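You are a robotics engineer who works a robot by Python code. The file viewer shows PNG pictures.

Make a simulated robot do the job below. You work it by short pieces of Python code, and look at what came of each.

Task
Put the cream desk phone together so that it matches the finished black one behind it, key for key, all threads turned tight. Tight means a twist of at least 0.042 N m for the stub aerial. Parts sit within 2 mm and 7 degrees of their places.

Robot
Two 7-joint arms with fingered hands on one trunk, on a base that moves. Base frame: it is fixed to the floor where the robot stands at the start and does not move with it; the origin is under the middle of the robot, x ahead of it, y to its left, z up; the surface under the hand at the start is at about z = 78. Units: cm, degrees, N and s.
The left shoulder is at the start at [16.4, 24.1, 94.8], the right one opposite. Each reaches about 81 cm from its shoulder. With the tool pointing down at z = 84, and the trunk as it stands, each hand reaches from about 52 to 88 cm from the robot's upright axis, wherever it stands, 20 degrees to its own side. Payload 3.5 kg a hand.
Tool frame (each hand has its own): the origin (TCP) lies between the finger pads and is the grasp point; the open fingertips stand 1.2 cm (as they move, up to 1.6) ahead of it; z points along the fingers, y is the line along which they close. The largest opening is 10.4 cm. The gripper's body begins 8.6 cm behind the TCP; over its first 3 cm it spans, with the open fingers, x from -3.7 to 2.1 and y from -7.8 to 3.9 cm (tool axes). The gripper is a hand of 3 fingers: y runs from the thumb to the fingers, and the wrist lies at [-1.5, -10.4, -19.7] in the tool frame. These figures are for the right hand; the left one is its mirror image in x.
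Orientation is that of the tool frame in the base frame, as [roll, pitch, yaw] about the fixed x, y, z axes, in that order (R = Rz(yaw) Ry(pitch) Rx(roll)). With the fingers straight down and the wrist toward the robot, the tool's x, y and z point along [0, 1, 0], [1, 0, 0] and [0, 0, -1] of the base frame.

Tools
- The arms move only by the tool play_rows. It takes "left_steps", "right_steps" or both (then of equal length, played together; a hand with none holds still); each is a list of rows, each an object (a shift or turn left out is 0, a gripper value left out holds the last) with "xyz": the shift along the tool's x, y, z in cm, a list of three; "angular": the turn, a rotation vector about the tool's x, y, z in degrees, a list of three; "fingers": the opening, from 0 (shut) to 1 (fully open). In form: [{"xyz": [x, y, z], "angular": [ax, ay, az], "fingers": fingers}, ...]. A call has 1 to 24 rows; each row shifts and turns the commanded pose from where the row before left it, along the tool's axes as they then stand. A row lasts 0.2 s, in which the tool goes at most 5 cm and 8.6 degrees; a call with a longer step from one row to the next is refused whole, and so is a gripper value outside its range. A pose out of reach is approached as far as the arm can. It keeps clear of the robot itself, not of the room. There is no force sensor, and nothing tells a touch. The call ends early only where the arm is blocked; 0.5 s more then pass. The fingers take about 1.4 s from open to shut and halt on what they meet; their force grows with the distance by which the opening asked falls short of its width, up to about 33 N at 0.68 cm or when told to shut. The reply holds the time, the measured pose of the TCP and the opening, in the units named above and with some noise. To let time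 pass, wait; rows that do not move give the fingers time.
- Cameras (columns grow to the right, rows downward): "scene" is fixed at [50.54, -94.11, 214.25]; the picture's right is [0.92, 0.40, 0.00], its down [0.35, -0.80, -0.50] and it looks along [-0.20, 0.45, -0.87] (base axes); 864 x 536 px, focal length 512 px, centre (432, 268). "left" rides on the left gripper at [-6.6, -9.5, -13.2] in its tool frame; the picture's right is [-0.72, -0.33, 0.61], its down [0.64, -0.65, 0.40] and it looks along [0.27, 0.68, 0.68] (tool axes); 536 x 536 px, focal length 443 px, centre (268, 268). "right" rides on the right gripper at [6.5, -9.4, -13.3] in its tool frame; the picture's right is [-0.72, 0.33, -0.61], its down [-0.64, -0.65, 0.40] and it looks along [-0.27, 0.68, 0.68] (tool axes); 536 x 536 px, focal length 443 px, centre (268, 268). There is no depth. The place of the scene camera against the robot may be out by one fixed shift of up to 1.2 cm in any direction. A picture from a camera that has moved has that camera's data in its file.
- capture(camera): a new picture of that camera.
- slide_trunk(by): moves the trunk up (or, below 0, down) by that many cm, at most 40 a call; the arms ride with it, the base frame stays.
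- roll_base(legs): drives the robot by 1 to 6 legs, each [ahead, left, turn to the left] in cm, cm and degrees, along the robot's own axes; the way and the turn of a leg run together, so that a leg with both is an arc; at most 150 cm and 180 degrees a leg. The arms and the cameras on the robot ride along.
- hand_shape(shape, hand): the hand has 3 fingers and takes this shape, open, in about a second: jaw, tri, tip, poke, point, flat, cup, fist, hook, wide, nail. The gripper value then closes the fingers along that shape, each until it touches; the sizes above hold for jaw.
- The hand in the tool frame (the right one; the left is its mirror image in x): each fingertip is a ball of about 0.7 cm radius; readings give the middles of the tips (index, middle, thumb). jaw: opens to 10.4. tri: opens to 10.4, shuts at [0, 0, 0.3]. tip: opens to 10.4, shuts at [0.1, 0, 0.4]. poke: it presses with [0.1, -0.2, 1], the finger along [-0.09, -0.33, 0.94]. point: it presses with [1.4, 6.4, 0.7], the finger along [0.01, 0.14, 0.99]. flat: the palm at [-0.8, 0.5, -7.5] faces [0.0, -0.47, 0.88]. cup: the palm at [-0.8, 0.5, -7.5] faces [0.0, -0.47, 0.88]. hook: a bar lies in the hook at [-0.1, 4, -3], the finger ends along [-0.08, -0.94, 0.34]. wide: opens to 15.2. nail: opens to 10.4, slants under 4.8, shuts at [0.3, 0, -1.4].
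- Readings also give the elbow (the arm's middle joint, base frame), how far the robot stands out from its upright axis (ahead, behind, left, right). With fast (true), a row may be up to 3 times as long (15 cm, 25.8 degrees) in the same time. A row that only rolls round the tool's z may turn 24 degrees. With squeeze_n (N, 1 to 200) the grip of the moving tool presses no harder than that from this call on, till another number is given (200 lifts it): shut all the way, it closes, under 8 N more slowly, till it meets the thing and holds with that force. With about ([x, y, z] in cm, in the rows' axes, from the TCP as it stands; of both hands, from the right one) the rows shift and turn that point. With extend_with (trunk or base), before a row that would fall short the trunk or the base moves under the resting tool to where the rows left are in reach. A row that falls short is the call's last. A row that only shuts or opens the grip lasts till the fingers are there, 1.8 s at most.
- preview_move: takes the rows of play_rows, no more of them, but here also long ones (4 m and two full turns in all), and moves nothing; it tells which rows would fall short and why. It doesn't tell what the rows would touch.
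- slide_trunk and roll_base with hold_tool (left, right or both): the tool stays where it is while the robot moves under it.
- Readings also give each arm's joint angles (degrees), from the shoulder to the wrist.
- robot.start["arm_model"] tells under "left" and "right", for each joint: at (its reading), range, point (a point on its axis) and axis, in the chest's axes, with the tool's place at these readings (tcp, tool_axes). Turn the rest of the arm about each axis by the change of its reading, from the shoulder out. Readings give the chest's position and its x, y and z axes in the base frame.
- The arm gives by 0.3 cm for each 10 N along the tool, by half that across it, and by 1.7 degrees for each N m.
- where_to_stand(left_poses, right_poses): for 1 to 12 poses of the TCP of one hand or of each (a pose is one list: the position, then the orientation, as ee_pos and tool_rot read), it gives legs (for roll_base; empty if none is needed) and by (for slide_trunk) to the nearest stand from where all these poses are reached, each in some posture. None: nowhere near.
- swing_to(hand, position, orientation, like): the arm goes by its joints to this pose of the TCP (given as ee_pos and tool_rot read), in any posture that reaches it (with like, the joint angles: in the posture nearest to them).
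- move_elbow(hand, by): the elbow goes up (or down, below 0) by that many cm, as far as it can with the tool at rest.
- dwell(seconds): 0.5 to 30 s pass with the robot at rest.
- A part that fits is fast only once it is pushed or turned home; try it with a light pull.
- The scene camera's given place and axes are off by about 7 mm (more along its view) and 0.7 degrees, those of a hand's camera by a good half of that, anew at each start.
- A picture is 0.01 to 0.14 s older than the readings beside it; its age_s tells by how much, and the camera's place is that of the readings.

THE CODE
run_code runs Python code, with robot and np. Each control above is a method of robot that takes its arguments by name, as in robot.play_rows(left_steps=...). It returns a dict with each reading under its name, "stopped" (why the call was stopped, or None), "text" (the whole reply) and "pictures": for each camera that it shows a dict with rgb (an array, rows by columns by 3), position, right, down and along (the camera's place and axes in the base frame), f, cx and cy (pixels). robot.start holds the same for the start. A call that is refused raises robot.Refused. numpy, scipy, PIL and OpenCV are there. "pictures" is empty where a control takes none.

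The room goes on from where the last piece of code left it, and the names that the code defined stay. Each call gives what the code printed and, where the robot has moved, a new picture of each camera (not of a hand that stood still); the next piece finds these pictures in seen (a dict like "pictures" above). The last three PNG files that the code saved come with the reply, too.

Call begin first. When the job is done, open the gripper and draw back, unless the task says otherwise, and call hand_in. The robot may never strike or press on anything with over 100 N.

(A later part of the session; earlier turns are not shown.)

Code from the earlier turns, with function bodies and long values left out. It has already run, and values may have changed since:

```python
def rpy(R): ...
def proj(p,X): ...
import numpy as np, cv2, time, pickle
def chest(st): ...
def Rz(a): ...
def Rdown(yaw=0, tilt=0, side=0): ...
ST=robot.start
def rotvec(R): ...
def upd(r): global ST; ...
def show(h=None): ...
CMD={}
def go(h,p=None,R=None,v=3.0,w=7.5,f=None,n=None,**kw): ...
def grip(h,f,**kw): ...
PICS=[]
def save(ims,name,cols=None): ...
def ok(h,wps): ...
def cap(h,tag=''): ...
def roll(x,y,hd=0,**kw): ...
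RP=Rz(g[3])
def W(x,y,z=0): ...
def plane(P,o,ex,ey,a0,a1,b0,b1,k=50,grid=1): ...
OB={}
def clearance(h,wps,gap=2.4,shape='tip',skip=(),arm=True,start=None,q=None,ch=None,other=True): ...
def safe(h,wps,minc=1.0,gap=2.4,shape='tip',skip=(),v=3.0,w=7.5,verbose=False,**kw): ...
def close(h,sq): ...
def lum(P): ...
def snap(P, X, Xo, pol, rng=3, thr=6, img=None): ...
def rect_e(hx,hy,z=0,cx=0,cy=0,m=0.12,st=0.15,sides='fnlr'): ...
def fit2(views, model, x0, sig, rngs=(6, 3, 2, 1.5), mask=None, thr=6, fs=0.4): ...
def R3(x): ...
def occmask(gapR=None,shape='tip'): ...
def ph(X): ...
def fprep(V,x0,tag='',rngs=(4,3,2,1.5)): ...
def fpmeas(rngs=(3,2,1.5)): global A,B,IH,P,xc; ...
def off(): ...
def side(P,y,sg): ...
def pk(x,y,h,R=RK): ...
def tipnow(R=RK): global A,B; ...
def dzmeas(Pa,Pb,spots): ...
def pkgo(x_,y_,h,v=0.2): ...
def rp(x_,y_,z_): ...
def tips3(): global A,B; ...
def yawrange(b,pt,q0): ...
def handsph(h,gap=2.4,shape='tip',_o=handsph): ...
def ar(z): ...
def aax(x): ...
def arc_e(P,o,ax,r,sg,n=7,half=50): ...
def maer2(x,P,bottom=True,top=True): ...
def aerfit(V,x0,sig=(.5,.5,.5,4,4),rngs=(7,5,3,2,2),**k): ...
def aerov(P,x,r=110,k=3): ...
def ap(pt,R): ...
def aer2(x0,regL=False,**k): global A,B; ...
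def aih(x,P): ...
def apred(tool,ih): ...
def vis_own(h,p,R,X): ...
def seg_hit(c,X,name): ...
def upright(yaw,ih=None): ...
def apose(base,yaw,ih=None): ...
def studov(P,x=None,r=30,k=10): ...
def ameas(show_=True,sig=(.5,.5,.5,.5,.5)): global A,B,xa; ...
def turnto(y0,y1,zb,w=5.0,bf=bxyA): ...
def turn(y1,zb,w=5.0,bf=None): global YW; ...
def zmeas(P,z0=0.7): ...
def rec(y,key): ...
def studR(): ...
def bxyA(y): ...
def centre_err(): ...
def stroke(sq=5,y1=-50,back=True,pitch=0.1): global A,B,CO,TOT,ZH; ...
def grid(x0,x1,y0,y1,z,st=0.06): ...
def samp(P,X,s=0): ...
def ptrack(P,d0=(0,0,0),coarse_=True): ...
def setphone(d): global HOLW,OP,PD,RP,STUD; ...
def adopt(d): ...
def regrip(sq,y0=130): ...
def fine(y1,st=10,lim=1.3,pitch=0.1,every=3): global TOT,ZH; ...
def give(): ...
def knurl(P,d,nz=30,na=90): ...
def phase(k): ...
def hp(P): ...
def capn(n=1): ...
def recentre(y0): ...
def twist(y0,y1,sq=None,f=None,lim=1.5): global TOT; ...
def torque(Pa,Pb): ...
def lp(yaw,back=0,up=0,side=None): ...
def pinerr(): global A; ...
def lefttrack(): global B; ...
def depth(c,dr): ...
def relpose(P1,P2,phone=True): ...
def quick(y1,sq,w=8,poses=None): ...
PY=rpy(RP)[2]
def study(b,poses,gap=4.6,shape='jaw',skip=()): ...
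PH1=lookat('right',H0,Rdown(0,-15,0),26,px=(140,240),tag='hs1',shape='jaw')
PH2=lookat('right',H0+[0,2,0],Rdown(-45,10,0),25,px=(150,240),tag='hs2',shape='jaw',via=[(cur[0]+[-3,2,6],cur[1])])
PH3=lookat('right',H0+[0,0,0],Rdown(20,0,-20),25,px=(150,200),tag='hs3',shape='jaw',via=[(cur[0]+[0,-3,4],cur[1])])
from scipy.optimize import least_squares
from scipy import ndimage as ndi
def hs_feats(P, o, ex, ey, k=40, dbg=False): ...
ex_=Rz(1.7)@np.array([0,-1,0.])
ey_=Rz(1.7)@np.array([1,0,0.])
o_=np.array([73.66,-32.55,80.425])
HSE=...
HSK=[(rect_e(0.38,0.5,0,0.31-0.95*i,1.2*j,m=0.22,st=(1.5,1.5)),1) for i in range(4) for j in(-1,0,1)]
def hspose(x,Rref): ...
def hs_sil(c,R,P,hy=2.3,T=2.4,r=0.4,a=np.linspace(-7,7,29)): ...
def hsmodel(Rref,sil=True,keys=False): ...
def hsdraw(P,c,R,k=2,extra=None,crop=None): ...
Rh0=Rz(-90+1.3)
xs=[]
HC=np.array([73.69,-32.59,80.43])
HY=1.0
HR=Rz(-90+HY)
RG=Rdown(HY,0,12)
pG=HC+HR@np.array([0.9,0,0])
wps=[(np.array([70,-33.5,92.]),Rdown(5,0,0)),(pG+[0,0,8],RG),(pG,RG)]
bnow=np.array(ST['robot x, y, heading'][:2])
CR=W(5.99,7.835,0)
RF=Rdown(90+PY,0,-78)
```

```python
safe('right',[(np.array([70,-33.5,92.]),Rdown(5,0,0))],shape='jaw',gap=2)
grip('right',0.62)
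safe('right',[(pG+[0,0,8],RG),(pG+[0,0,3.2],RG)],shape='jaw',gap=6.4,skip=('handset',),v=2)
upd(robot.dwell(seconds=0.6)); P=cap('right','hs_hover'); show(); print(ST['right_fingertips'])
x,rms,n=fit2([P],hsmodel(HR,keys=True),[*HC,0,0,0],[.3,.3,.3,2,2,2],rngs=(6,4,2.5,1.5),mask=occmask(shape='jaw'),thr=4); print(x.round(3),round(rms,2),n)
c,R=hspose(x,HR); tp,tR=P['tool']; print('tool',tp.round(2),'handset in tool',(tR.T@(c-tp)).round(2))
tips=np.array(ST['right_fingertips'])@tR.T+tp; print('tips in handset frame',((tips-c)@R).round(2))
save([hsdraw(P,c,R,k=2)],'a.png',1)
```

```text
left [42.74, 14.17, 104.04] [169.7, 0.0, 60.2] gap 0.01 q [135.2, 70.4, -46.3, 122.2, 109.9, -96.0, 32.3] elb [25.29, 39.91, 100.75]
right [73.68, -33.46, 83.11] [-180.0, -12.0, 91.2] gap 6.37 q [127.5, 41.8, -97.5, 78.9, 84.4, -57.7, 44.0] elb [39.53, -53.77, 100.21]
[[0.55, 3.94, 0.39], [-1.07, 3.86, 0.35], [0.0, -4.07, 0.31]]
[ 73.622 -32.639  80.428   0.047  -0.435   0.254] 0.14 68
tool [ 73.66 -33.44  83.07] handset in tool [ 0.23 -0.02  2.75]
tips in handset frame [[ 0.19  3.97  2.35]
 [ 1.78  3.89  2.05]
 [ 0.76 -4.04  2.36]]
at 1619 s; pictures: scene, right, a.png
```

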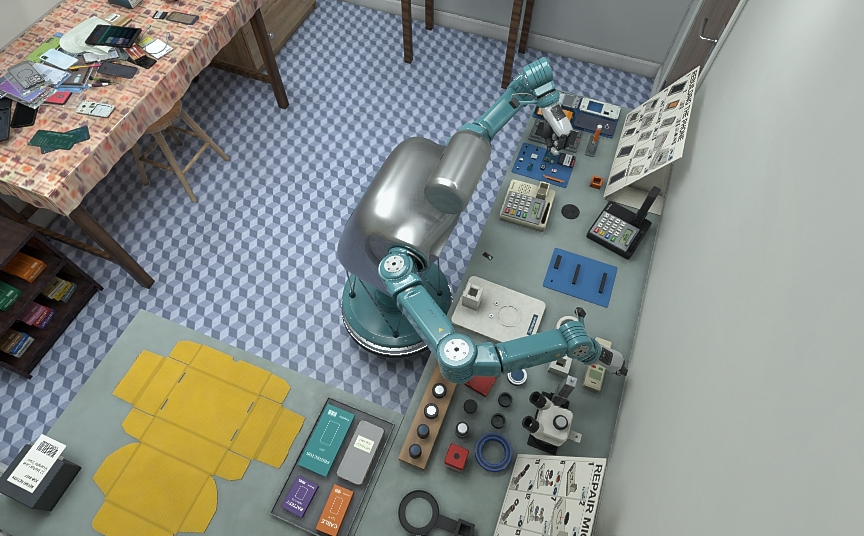

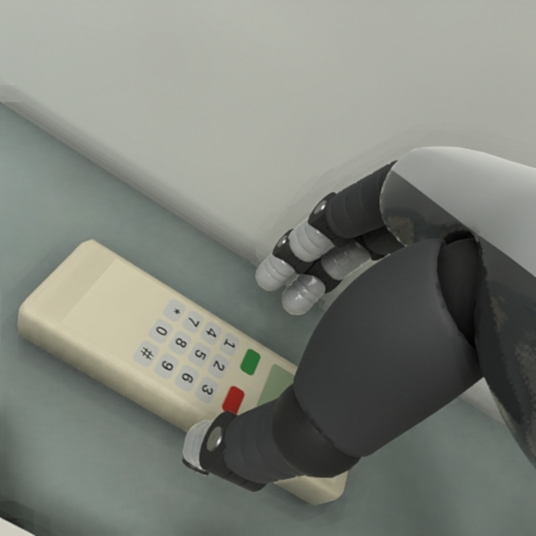

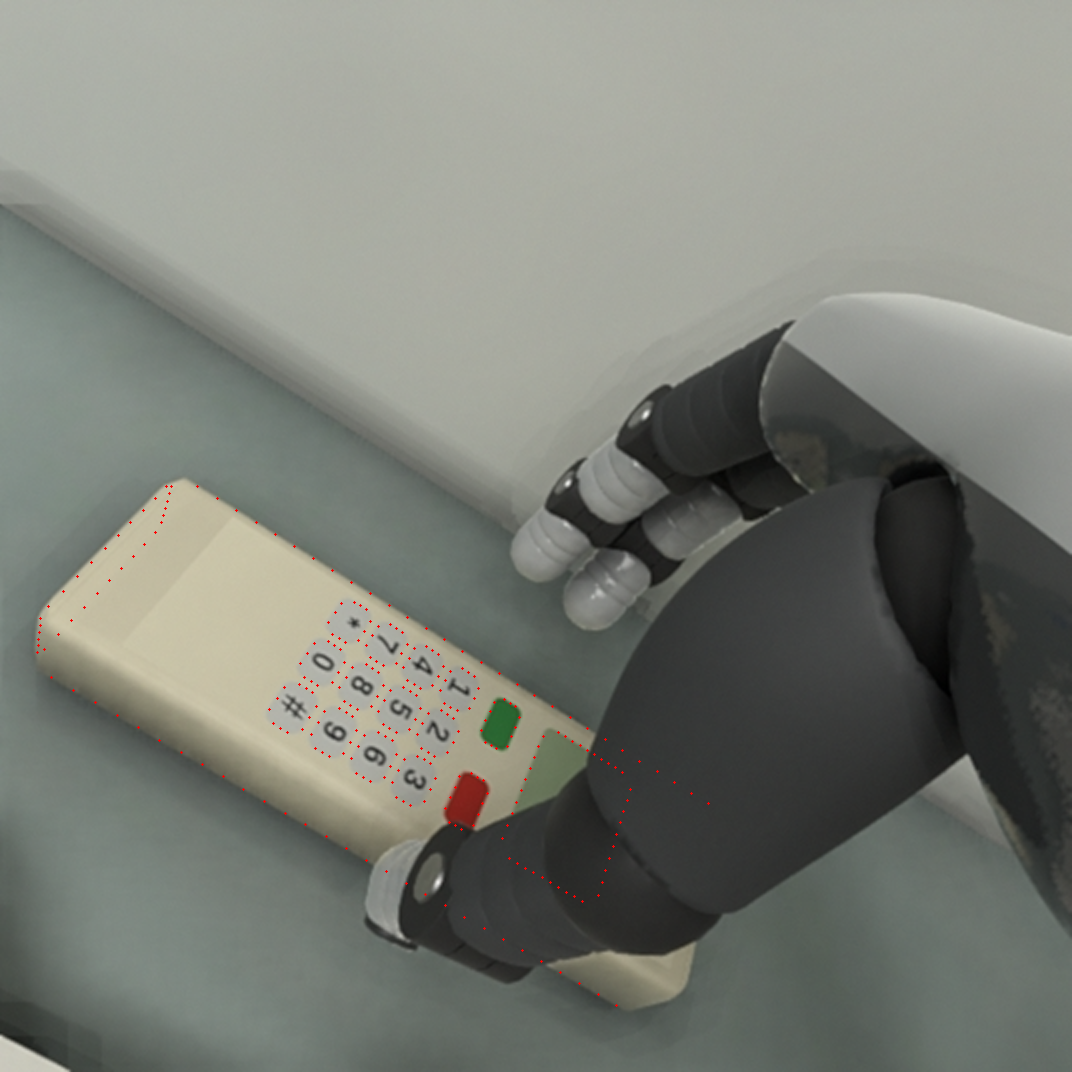

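```python
def hsmask(P,X):
    u=proj(P,X)
    if P['cam']=='right':
        return (u[:,0]<178)|((u[:,0]<235)&(u[:,1]<0.0*u[:,0]+335)&(u[:,1]>290))
    return np.ones(len(X),bool)
cur=CMD['right']
go('right',cur[0]+[0,0,-3.45],cur[1],v=0.8)
upd(robot.dwell(seconds=0.6)); P=cap('right','hs_down'); show()
x,rms,n=fit2([P],hsmodel(HR,keys=True),[*c,0,0,0],[.3,.3,.3,2,2,2],rngs=(6,4,2.5,1.5),mask=hsmask,thr=4); print(x.round(3),round(rms,2),n)
c,R=hspose(x,HR); tp,tR=P['tool']; print('tool',tp.round(2),'handset in tool',(tR.T@(c-tp)).round(2))
tips=np.array(ST['right_fingertips'])@tR.T+tp; print('tips in handset frame',((tips-c)@R).round(2))
save([hsdraw(P,c,R,k=2)],'a.png',1)
```

```text
left [42.74, 14.17, 104.04] [169.7, 0.1, 60.2] gap 0.01 q [134.9, 70.6, -46.4, 122.4, 109.8, -95.7, 32.3] elb [25.33, 39.77, 100.87]
right [73.54, -33.42, 79.64] [-180.0, -12.0, 91.2] gap 6.37 q [124.5, 42.3, -99.5, 80.1, 81.9, -53.6, 45.9] elb [39.59, -53.93, 98.59]
[ 73.564 -32.791  80.423   0.123  -0.427   0.49 ] 0.16 24
tool [ 73.62 -33.43  79.62] handset in tool [ 0.8  -0.04 -0.66]
tips in handset frame [[ 0.01  3.97 -1.11]
 [ 1.61  3.89 -1.42]
 [ 0.57 -4.04 -1.08]]
at 1621 s; pictures: scene, right, a.png
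```

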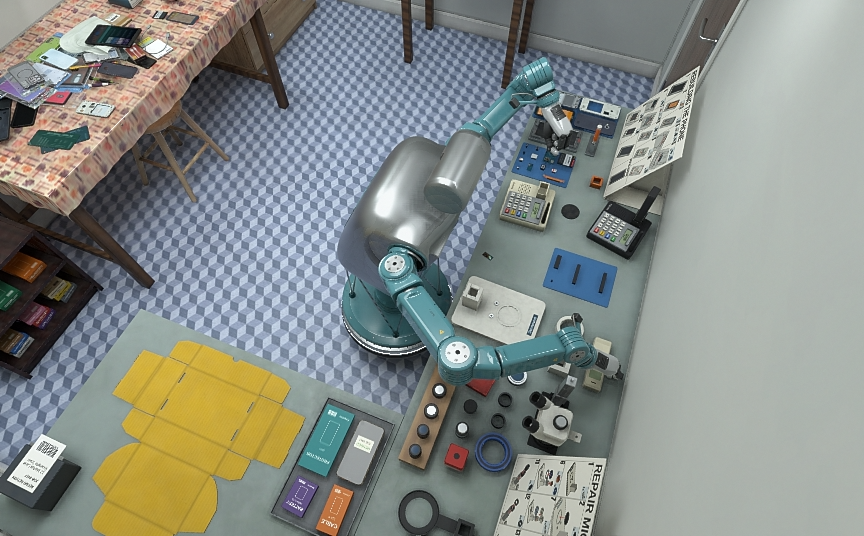

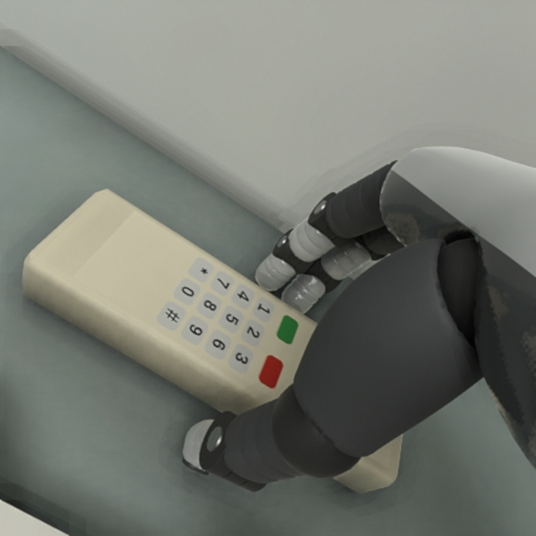

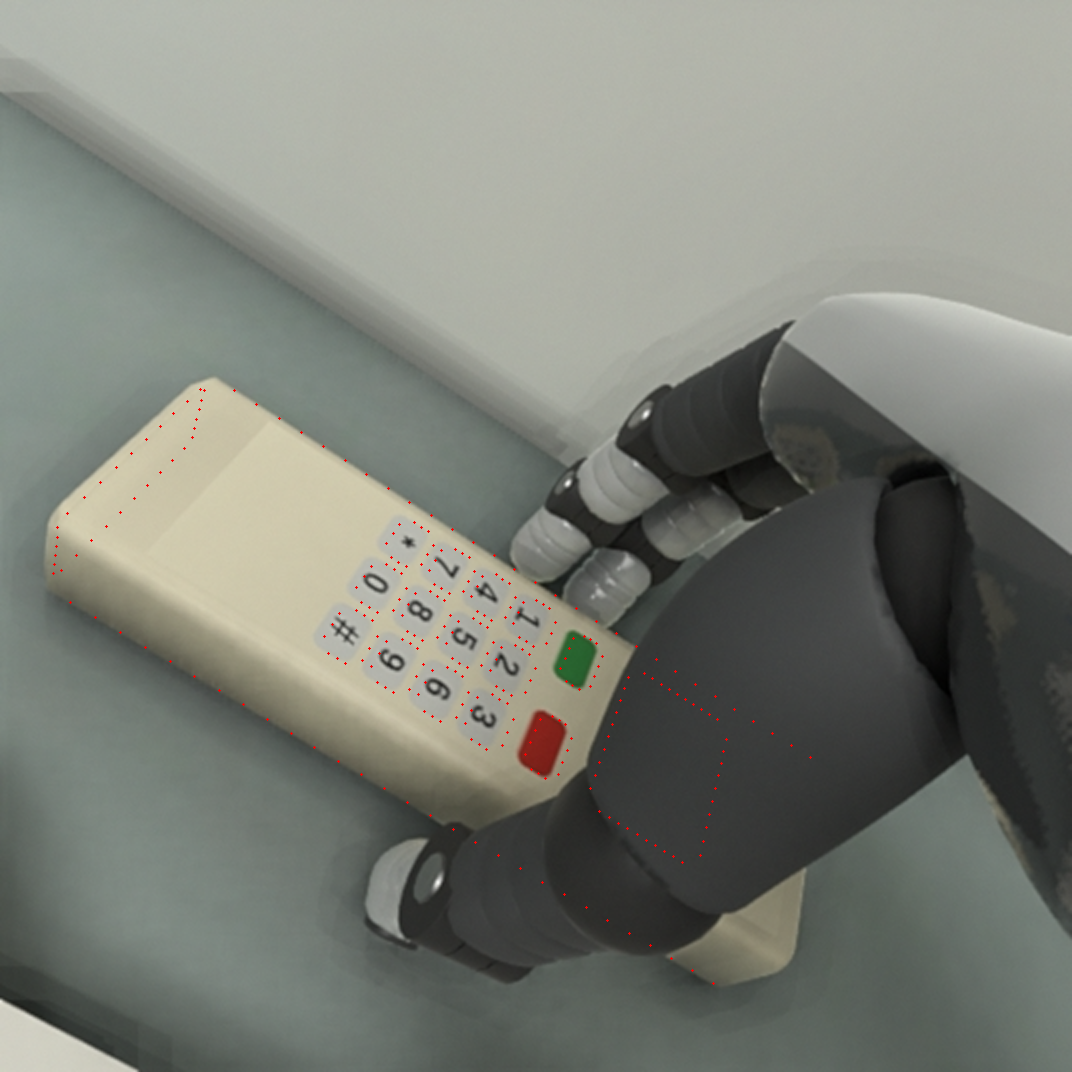

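```python
def hsfit(views,c,R,sig=(.3,.3,.3,2,2,2),rngs=(6,4,2.5,1.5),xmax=None,verbose=True,extra=None):
    x=np.zeros(6);x[:3]=c;x0=x.copy();sig=np.array(sig,float);Rref=R
    imgs=[]
    for P in views:
        a=P['rgb'].astype(float); imgs.append((lum(P),ndi.gaussian_filter((a[...,0]+a[...,1])/2-a[...,2],0.7)))
    def md(x,P):
        c,R=hspose(x,Rref); o=[]; rt=P['cam']=='right' and xmax is None
        if R[:,2]@(np.array(P['position'])-c)>1.5:
            for j,(E,pol) in enumerate(HSE+HSK):
                if rt and j==0: continue
                o.append((E[0]@R.T+c,E[1]@R.T,E[2]@R.T,pol,int(j>=3)))
        o+=[s+(0,) for s in hs_sil(c,R,P,a=np.linspace(-7,-1.8,16) if rt else np.linspace(-7,7 if xmax is None else xmax,29))]
        return o
    for rng in rngs:
        M=[]
        for P,im in zip(views,imgs):
            for X,N,T,pol,ch in md(x,P):
                q,n,g_=snap(P,X,(X+0.05*N,X+0.05*T),pol,min(rng,4) if ch else rng,3,img=im[ch])
                if extra is not None: g_&=extra(P,X)
                M.append((q,n,g_))
        def rs(x):
            r=[];i=0
            for P in views:
                for X,N,T,pol,ch in md(x,P):
                    q,n,g_=M[i];i+=1;r.append(((proj(P,X)-q)*n).sum(1)[g_])
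            return np.concatenate(r)
        x=least_squares(lambda x:np.r_[rs(x),0.3*(x-x0)/sig],x,loss='soft_l1',f_scale=0.4,x_scale=sig).x
    r=rs(x)
    if verbose: print(' hsfit d',(x-x0).round(2),'rms',round(float(np.sqrt(np.median(r**2))*1.48),2),len(r))
    return hspose(x,Rref)
for Q in (PICS[-2],PICS[-1]):
    c,R=hsfit([Q],np.array([73.62,-32.64,80.43]),HR); print(c.round(3))
def hs_in(P,c,R):
    tp,tR=P['tool']; return tR.T@(c-tp),tR.T@R
def hs_pred(P,I): 
    tp,tR=P['tool']; return tp+tR@I[0],tR@I[1]
HI0=hs_in(P,c,R)
close('right',22)
upd(robot.dwell(seconds=0.8)); P=cap('right','hs_closed'); show()
c,R=hsfit([P],c,R); tp,tR=P['tool']
tips=np.array(ST['right_fingertips'])@tR.T+tp; print(c.round(2),'tips in handset frame',((tips-c)@R).round(2))
HI=hs_in(P,c,R)
save([hsdraw(P,c,R,k=2)],'a.png',1)
```

```text
 hsfit d [-0.03  0.03  0.07 -0.06 -0.67  0.25] rms 0.24 202
[ 73.587 -32.612  80.499]
 hsfit d [-0.08  0.01  0.01  0.04 -0.34  0.27] rms 0.22 204
[ 73.539 -32.63   80.445]
  close [(1.6, 4.01, 5.52), (2.1, 3.77, 5.52), (2.6, 3.76, 5.56)]
left [42.75, 14.17, 104.03] [169.7, 0.1, 60.2] gap 0.01 q [134.9, 70.6, -46.4, 122.4, 109.8, -95.7, 32.3] elb [25.33, 39.77, 100.87]
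right [73.55, -33.42, 79.62] [-180.0, -12.0, 91.2] gap 3.76 q [124.5, 42.3, -99.5, 80.1, 81.9, -53.5, 45.9] elb [39.59, -53.93, 98.59]
 hsfit d [-0.11 -0.02  0.02 -0.67 -0.05 -0.05] rms 0.22 202
[ 73.43 -32.65  80.46] tips in handset frame [[ 0.18  2.84 -1.18]
 [ 1.81  2.86 -1.5 ]
 [ 0.73 -2.72 -1.18]]
at 1624 s; pictures: scene, right, a.png
```

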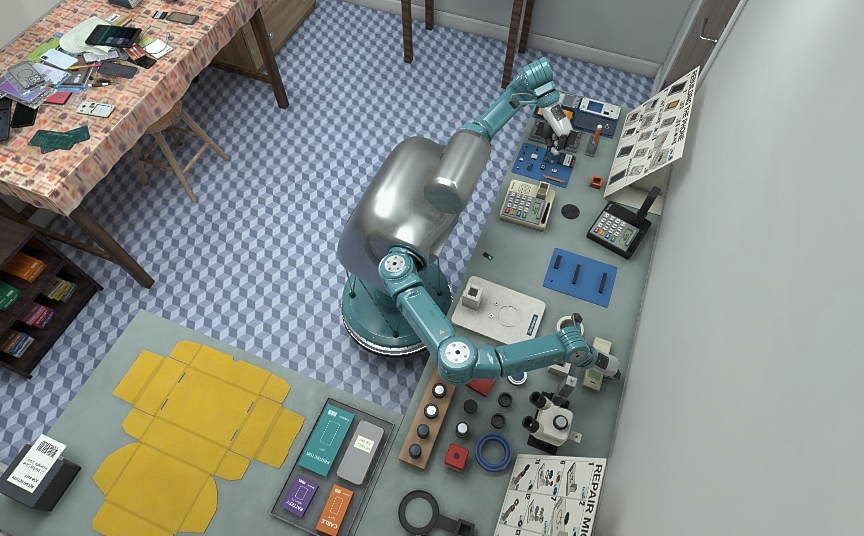

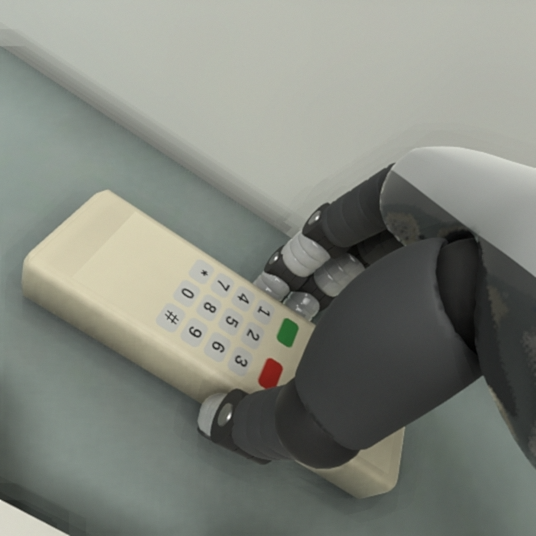

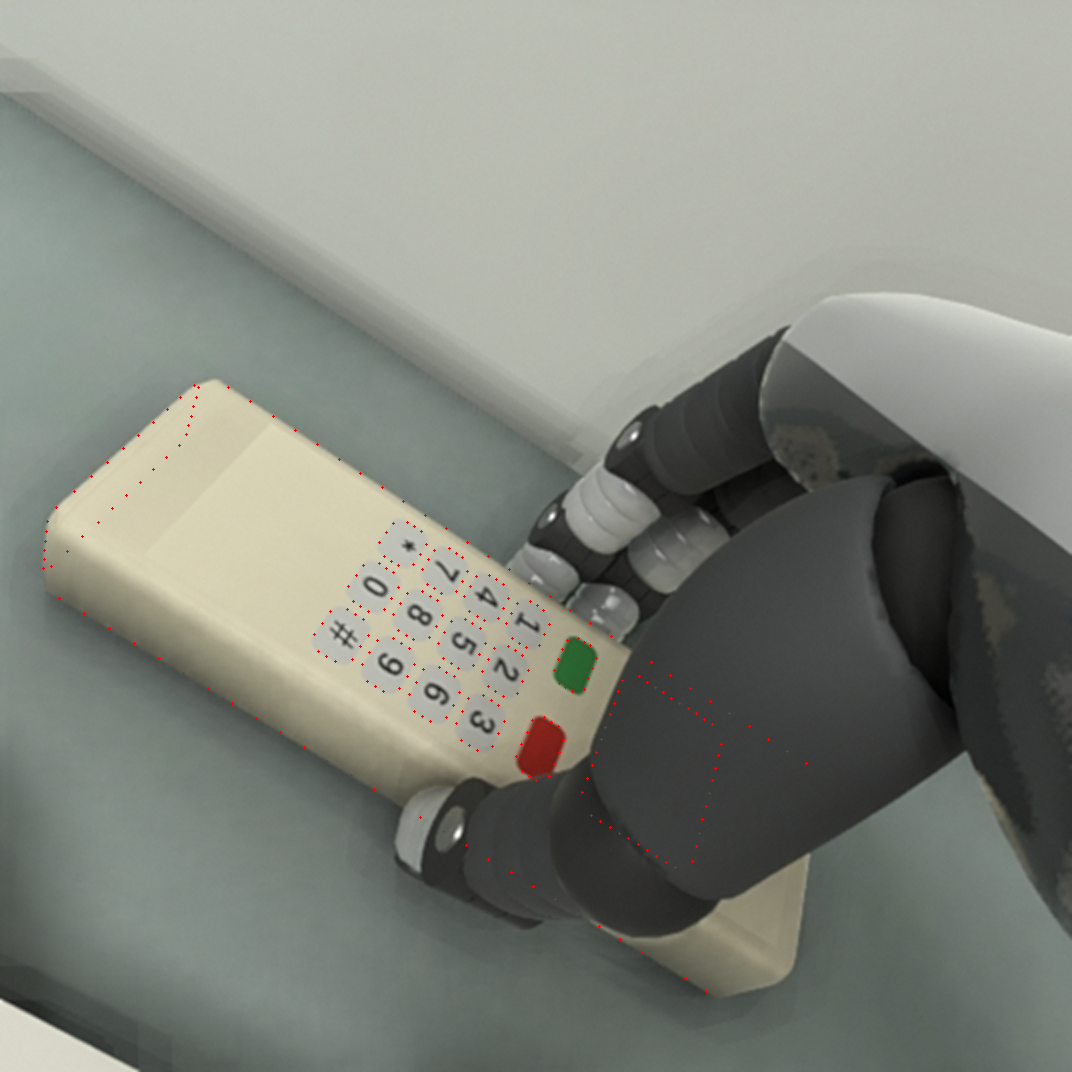

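```python
def hs_track(tag='',draw=False):
    global HI
    P=cap('right',tag); c,R=hs_pred(P,HI); c,R=hsfit([P],c,R,sig=(.3,.3,.3,3,3,3)); HI=hs_in(P,c,R)
    tp,tR=P['tool']; tips=np.array(ST['right_fingertips'])@tR.T+tp
    print('  t',ST['t'],'gap',ST['right_finger_gap'],'in tool',HI[0].round(2),np.degrees(rotvec(HI[1]@HI0[1].T)).round(1),'tips',((tips-c)@R).round(2).tolist())
    return P,c,R
cur=CMD['right']
go('right',cur[0]+[0,0,0.9],cur[1],v=0.3)
for i in range(3):
    upd(robot.dwell(seconds=1.5)); P,c,R=hs_track()
print(c.round(2))
save([hsdraw(P,c,R,k=2)],'a.png',1)
```

```text
hsfit d [-0.03 -0.04  0.    1.07 -0.45 -0.08] rms 0.21 202
  t 1626.5 gap 3.72 in tool [ 0.9  -0.22 -0.69] [ 0.2 -0.5 -0.3] tips [[0.18, 2.86, -1.18], [1.81, 2.86, -1.51], [0.78, -2.69, -1.17]]
 hsfit d [ 0.    0.01  0.   -0.16  0.   -0.02] rms 0.21 202
  t 1628.0 gap 3.72 in tool [ 0.91 -0.22 -0.69] [ 0.2 -0.5 -0.2] tips [[0.18, 2.86, -1.18], [1.81, 2.86, -1.51], [0.79, -2.69, -1.17]]
 hsfit d [ 0.01  0.05  0.01 -1.17  0.16 -0.17] rms 0.2 202
  t 1629.5 gap 3.72 in tool [ 0.96 -0.2  -0.69] [ 0.1 -0.3  1. ] tips [[0.18, 2.86, -1.18], [1.81, 2.89, -1.5], [0.83, -2.71, -1.14]]
[ 73.56 -32.58  81.36]
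at 1630 s; pictures: scene, right, a.png
```

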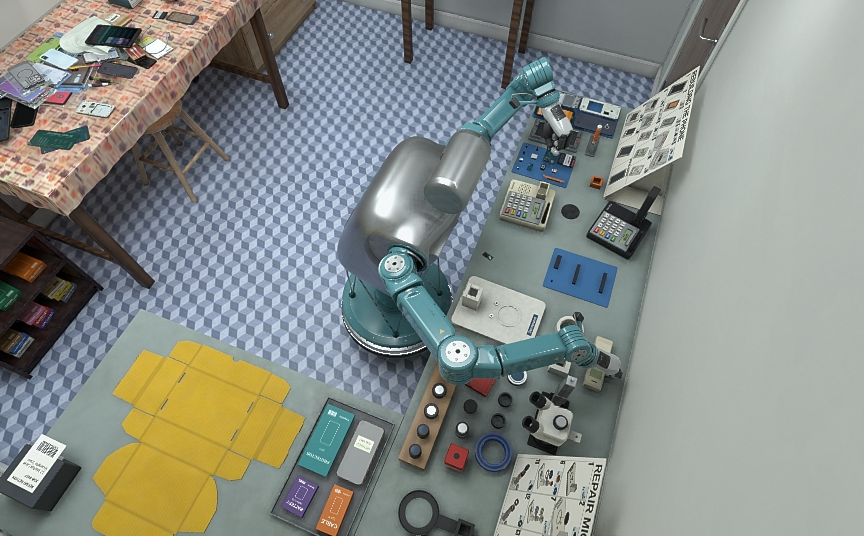

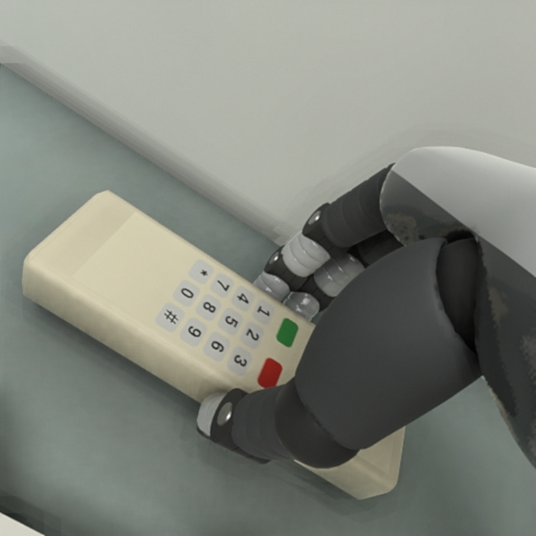

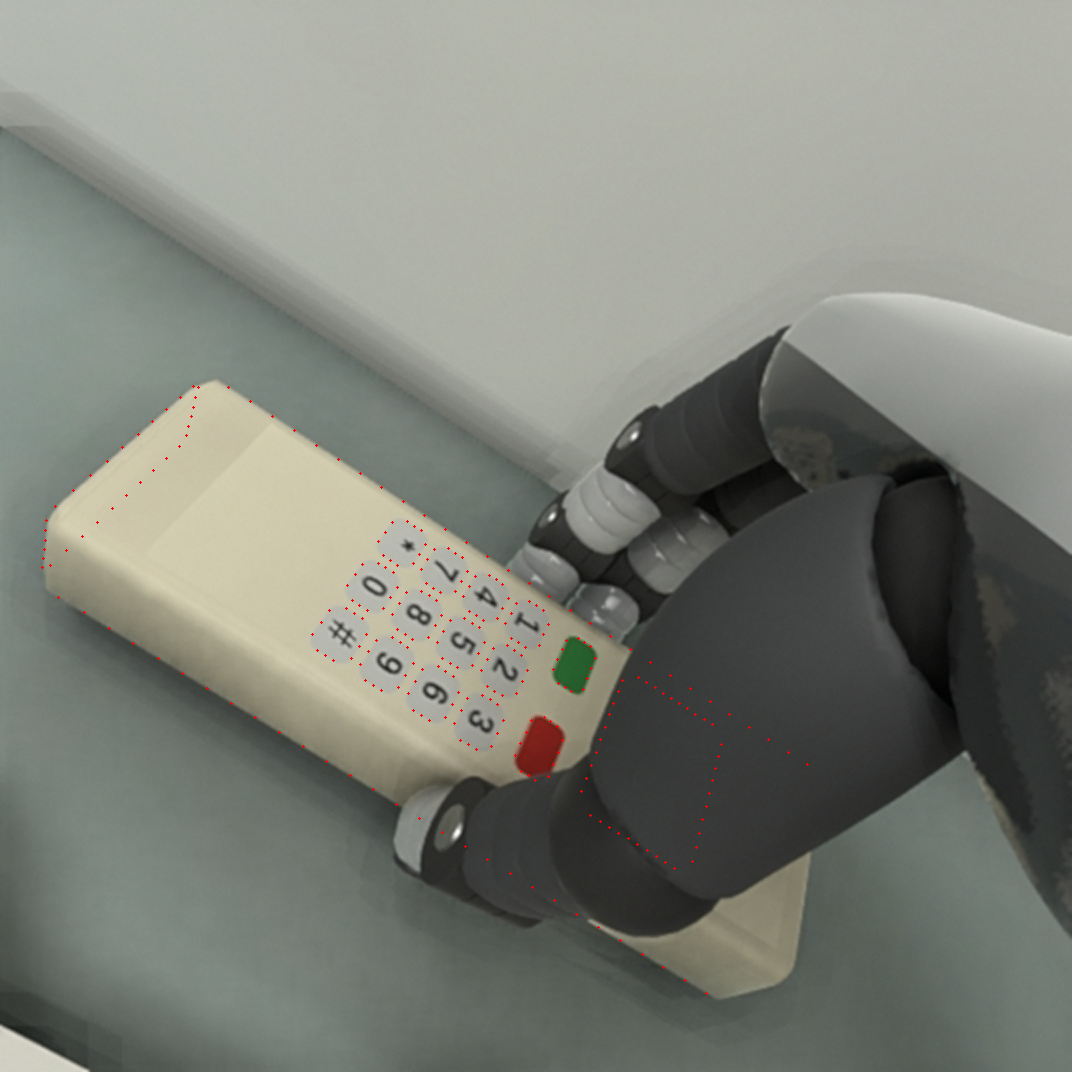

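```python
for i in range(6):
    upd(robot.dwell(seconds=0.8)); P,c,R=hs_track()
```

```text
hsfit d [-0.    0.    0.   -0.03 -0.05  0.03] rms 0.2 202
  t 1630.3 gap 3.72 in tool [ 0.96 -0.2  -0.69] [ 0.1 -0.4  1. ] tips [[0.17, 2.86, -1.18], [1.8, 2.89, -1.51], [0.83, -2.71, -1.14]]
 hsfit d [-0.    0.    0.    0.   -0.   -0.03] rms 0.22 202
  t 1631.1 gap 3.72 in tool [ 0.96 -0.2  -0.7 ] [ 0.1 -0.4  1. ] tips [[0.18, 2.86, -1.19], [1.8, 2.89, -1.51], [0.83, -2.71, -1.15]]
 hsfit d [-0.   -0.   -0.    0.11 -0.02 -0.01] rms 0.21 202
  t 1631.9 gap 3.72 in tool [ 0.96 -0.21 -0.7 ] [ 0.1 -0.4  0.9] tips [[0.18, 2.86, -1.18], [1.8, 2.89, -1.51], [0.82, -2.71, -1.15]]
 hsfit d [ 0.   -0.   -0.    0.06 -0.    0.06] rms 0.21 202
  t 1632.7 gap 3.72 in tool [ 0.96 -0.21 -0.69] [ 0.1 -0.4  0.8] tips [[0.18, 2.86, -1.18], [1.8, 2.88, -1.51], [0.82, -2.71, -1.14]]
 hsfit d [-0.   -0.    0.   -0.01  0.   -0.02] rms 0.18 202
  t 1633.5 gap 3.72 in tool [ 0.96 -0.21 -0.69] [ 0.1 -0.4  0.9] tips [[0.17, 2.86, -1.18], [1.8, 2.89, -1.51], [0.82, -2.71, -1.14]]
 hsfit d [-0.01 -0.03 -0.01  0.75 -0.05  0.08] rms 0.19 202
  t 1634.3 gap 3.7 in tool [ 0.92 -0.22 -0.69] [ 0.2 -0.5  0.1] tips [[0.18, 2.86, -1.18], [1.81, 2.87, -1.51], [0.76, -2.7, -1.18]]
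at 1634 s; pictures: scene
```

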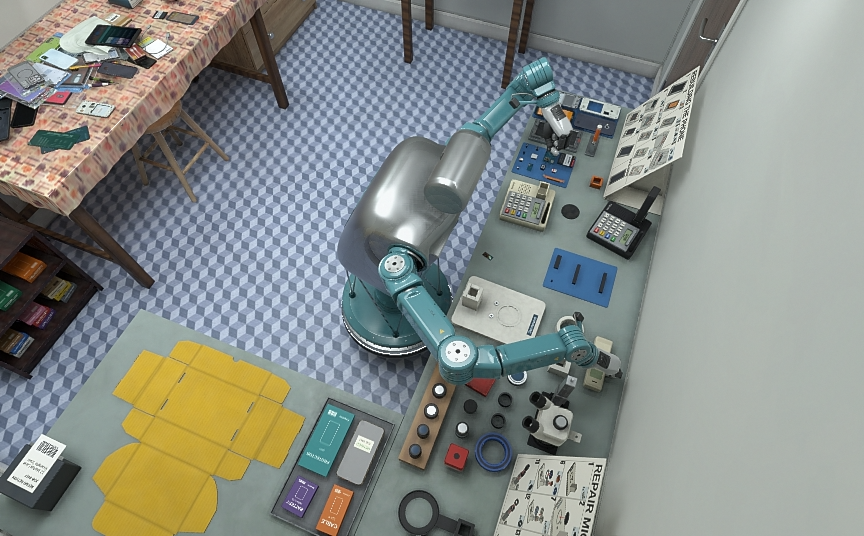

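```python
OBH=OB.pop('handset')
cur=CMD['right']
safe('right',[(cur[0]+[0,0,4],cur[1],1.0),(cur[0]+[-1,1.5,12],cur[1],2.0),(np.array([62,-25,101.]),cur[1],2.0)],shape='jaw',gap=4.6,skip=('table',),verbose=True)
upd(robot.dwell(seconds=0.6)); P,c,R=hs_track(); show()
```

```text
clear [(1.98, 'marmblk', 2), (2.5, 'post', 36), (3.06, 'wall', 23), (3.54, 'mneck', 2)]
 hsfit d [ 0.02  0.05 -0.   -1.03 -0.27 -0.28] rms 0.22 202
  t 1638.8 gap 3.7 in tool [ 0.97 -0.19 -0.68] [ 0.3 -0.7  1.2] tips [[0.17, 2.85, -1.17], [1.8, 2.89, -1.5], [0.81, -2.65, -1.2]]
left [42.75, 14.16, 104.03] [169.7, 0.1, 60.2] gap 0.01 q [134.8, 70.7, -46.4, 122.5, 109.8, -95.6, 32.2] elb [25.33, 39.77, 100.87]
right [62.08, -24.95, 101.16] [-180.0, -12.0, 91.2] gap 3.7 q [149.4, 37.3, -90.7, 91.5, 94.3, -80.2, 60.2] elb [36.64, -51.44, 109.86]
at 1639 s; pictures: scene, right
```

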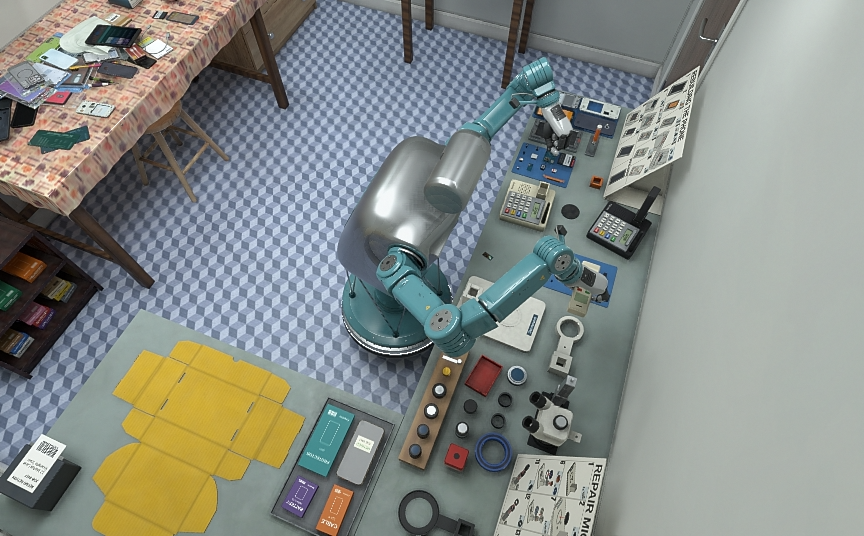

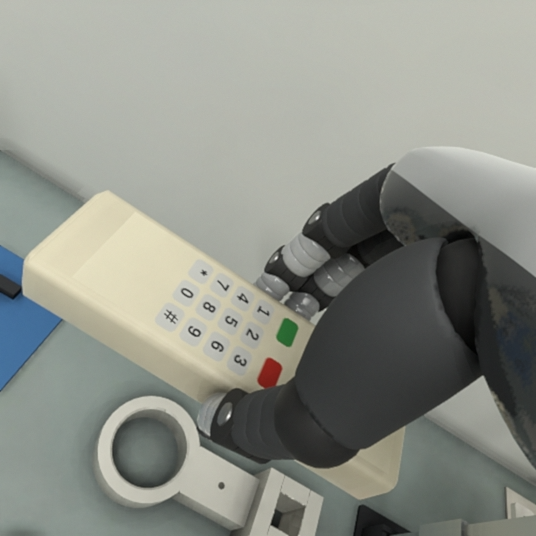

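```python
roll(-22,16)
P,c,R=hs_track(); show()
ch0=chest(ST); bnow=np.array(ST['robot x, y, heading'][:2]); qh=np.array(ST['right_joint angles'])
```

```text
base [-21.9, 16.08, 0.6]
 hsfit d [-0.02 -0.    0.02  0.36  0.44  0.13] rms 0.22 202
  t 1641.8 gap 3.7 in tool [ 0.97 -0.21 -0.7 ] [ 0.2 -0.3  0.8] tips [[0.19, 2.87, -1.19], [1.82, 2.89, -1.51], [0.8, -2.64, -1.21]]
left [21.89, 41.98, 104.08] [169.7, 0.1, 60.2] gap 0.01 q [134.8, 70.7, -46.4, 122.5, 109.8, -95.6, 32.2] elb [4.46, 67.91, 100.88]
right [41.13, 2.81, 101.2] [-180.0, -12.0, 91.2] gap 3.7 q [149.4, 37.3, -90.7, 91.5, 94.3, -80.2, 60.2] elb [15.68, -23.93, 109.64]
at 1642 s; pictures: scene, right, left
```

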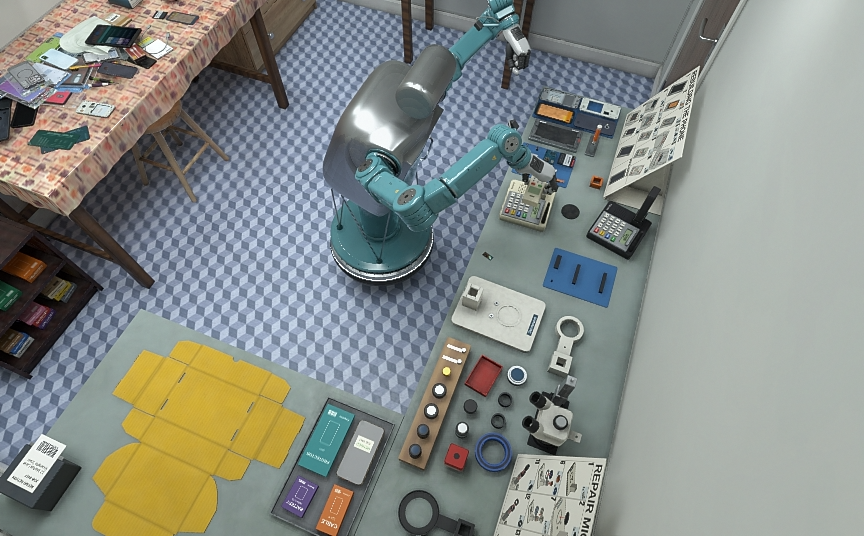

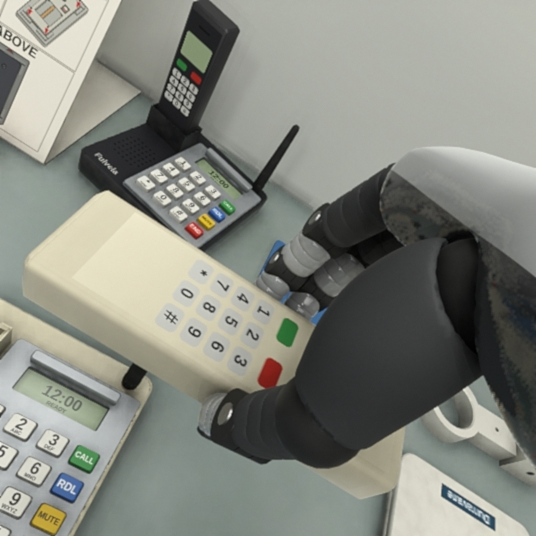

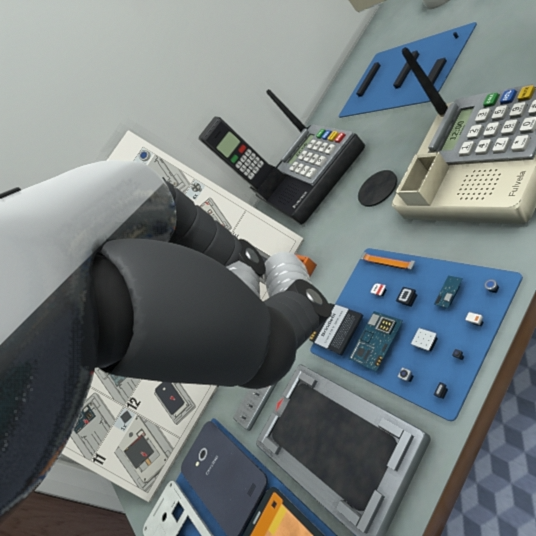

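```python
HRF=RP@np.array([[0,0,-1],[0,1,0],[1,0,0.]])
def hs_tool(h,dx=0,dy=0,I=None,Rw=None):
    I=I or HI; Rw=HRF if Rw is None else Rw
    c=W(5.99+dx,7.835+dy,h)+Rw@np.array([7.5,0,1.2]); tR=Rw@I[1].T; return c-tR@I[0],tR
pf,Rf=hs_tool(13); print(pf.round(2),rpy(Rf),rpy(RF))
cur=CMD['right']
wps=[((1-t)*(cur[0]+[0,0,2.5])+t*pf,Rdown(HY+t*(90+PY-HY),0,12-90*t)) for t in np.linspace(0,0.875,8)]+[(pf,Rf)]
# lowest point of the handset along the way
for p_,R_ in wps:
    c_,Rr=p_+R_@HI[0],R_@HI[1]; K=np.array([(a,b,z) for a in(-7.5,7.5) for b in(-2.3,2.3) for z in(0,-2.4)])@Rr.T+c_; print(K[:,2].min().round(1),end=' ')
print(); print(ok('right',wps+[hs_tool(0)])); print(clearance('right',wps,gap=4.6,shape='jaw'))
```

```text
[ 41.73  17.48 102.37] [-176.132   77.404 -172.756] [ 180.      78.    -176.585]
102.1 100.4 98.7 97.3 96.0 95.1 94.4 94.1 94.1 
(True, 'every row is in reach\nright fingertips at the last pose, as now bent (base frame): [[42.0, 20.0, 88.7], [42.4, 20.0, 90.3], [42.4, 14.5, 89.3]]')
[(10.49, 'aer', 10), (15.63, 'keys', 37), (15.81, 'fplate', 37), (16.14, 'phone', 37)]
at 1642 s; pictures: scene
```

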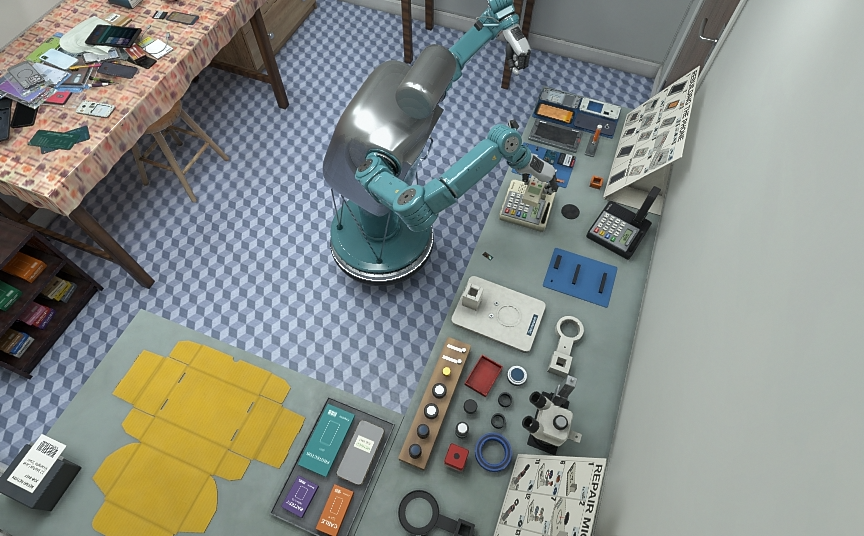

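```python
safe('right',wps[:5],shape='jaw',gap=4.6,v=1.5,w=5)
upd(robot.dwell(seconds=0.5)); P,c,R=hs_track()
safe('right',wps[5:],shape='jaw',gap=4.6,v=1.5,w=5)
upd(robot.dwell(seconds=0.8)); P,c,R=hs_track(); show()
```

```text
hsfit d [ 0.05 -0.01 -0.02  0.28 -0.02  0.52] rms 0.22 200
  t 1647.0 gap 3.7 in tool [ 0.94 -0.19 -0.67] [-0.2 -0.3  0.4] tips [[0.19, 2.83, -1.17], [1.81, 2.84, -1.5], [0.77, -2.67, -1.15]]
 hsfit d [-0.01  0.   -0.01 -0.3   0.15 -0.23] rms 0.23 200
  t 1651.4 gap 3.7 in tool [ 0.95 -0.19 -0.67] [-0.1 -0.2  0.8] tips [[0.18, 2.83, -1.17], [1.81, 2.86, -1.49], [0.79, -2.67, -1.16]]
left [21.89, 41.99, 104.08] [169.7, 0.1, 60.2] gap 0.01 q [135.2, 70.4, -46.3, 122.3, 109.9, -96.0, 32.3] elb [4.99, 67.7, 101.13]
right [41.9, 17.49, 102.2] [-176.8, 77.2, -173.7] gap 3.7 q [143.9, 32.0, -95.0, 117.8, 40.9, -44.3, -1.4] elb [18.32, -21.79, 107.67]
at 1651 s; pictures: scene, right
```

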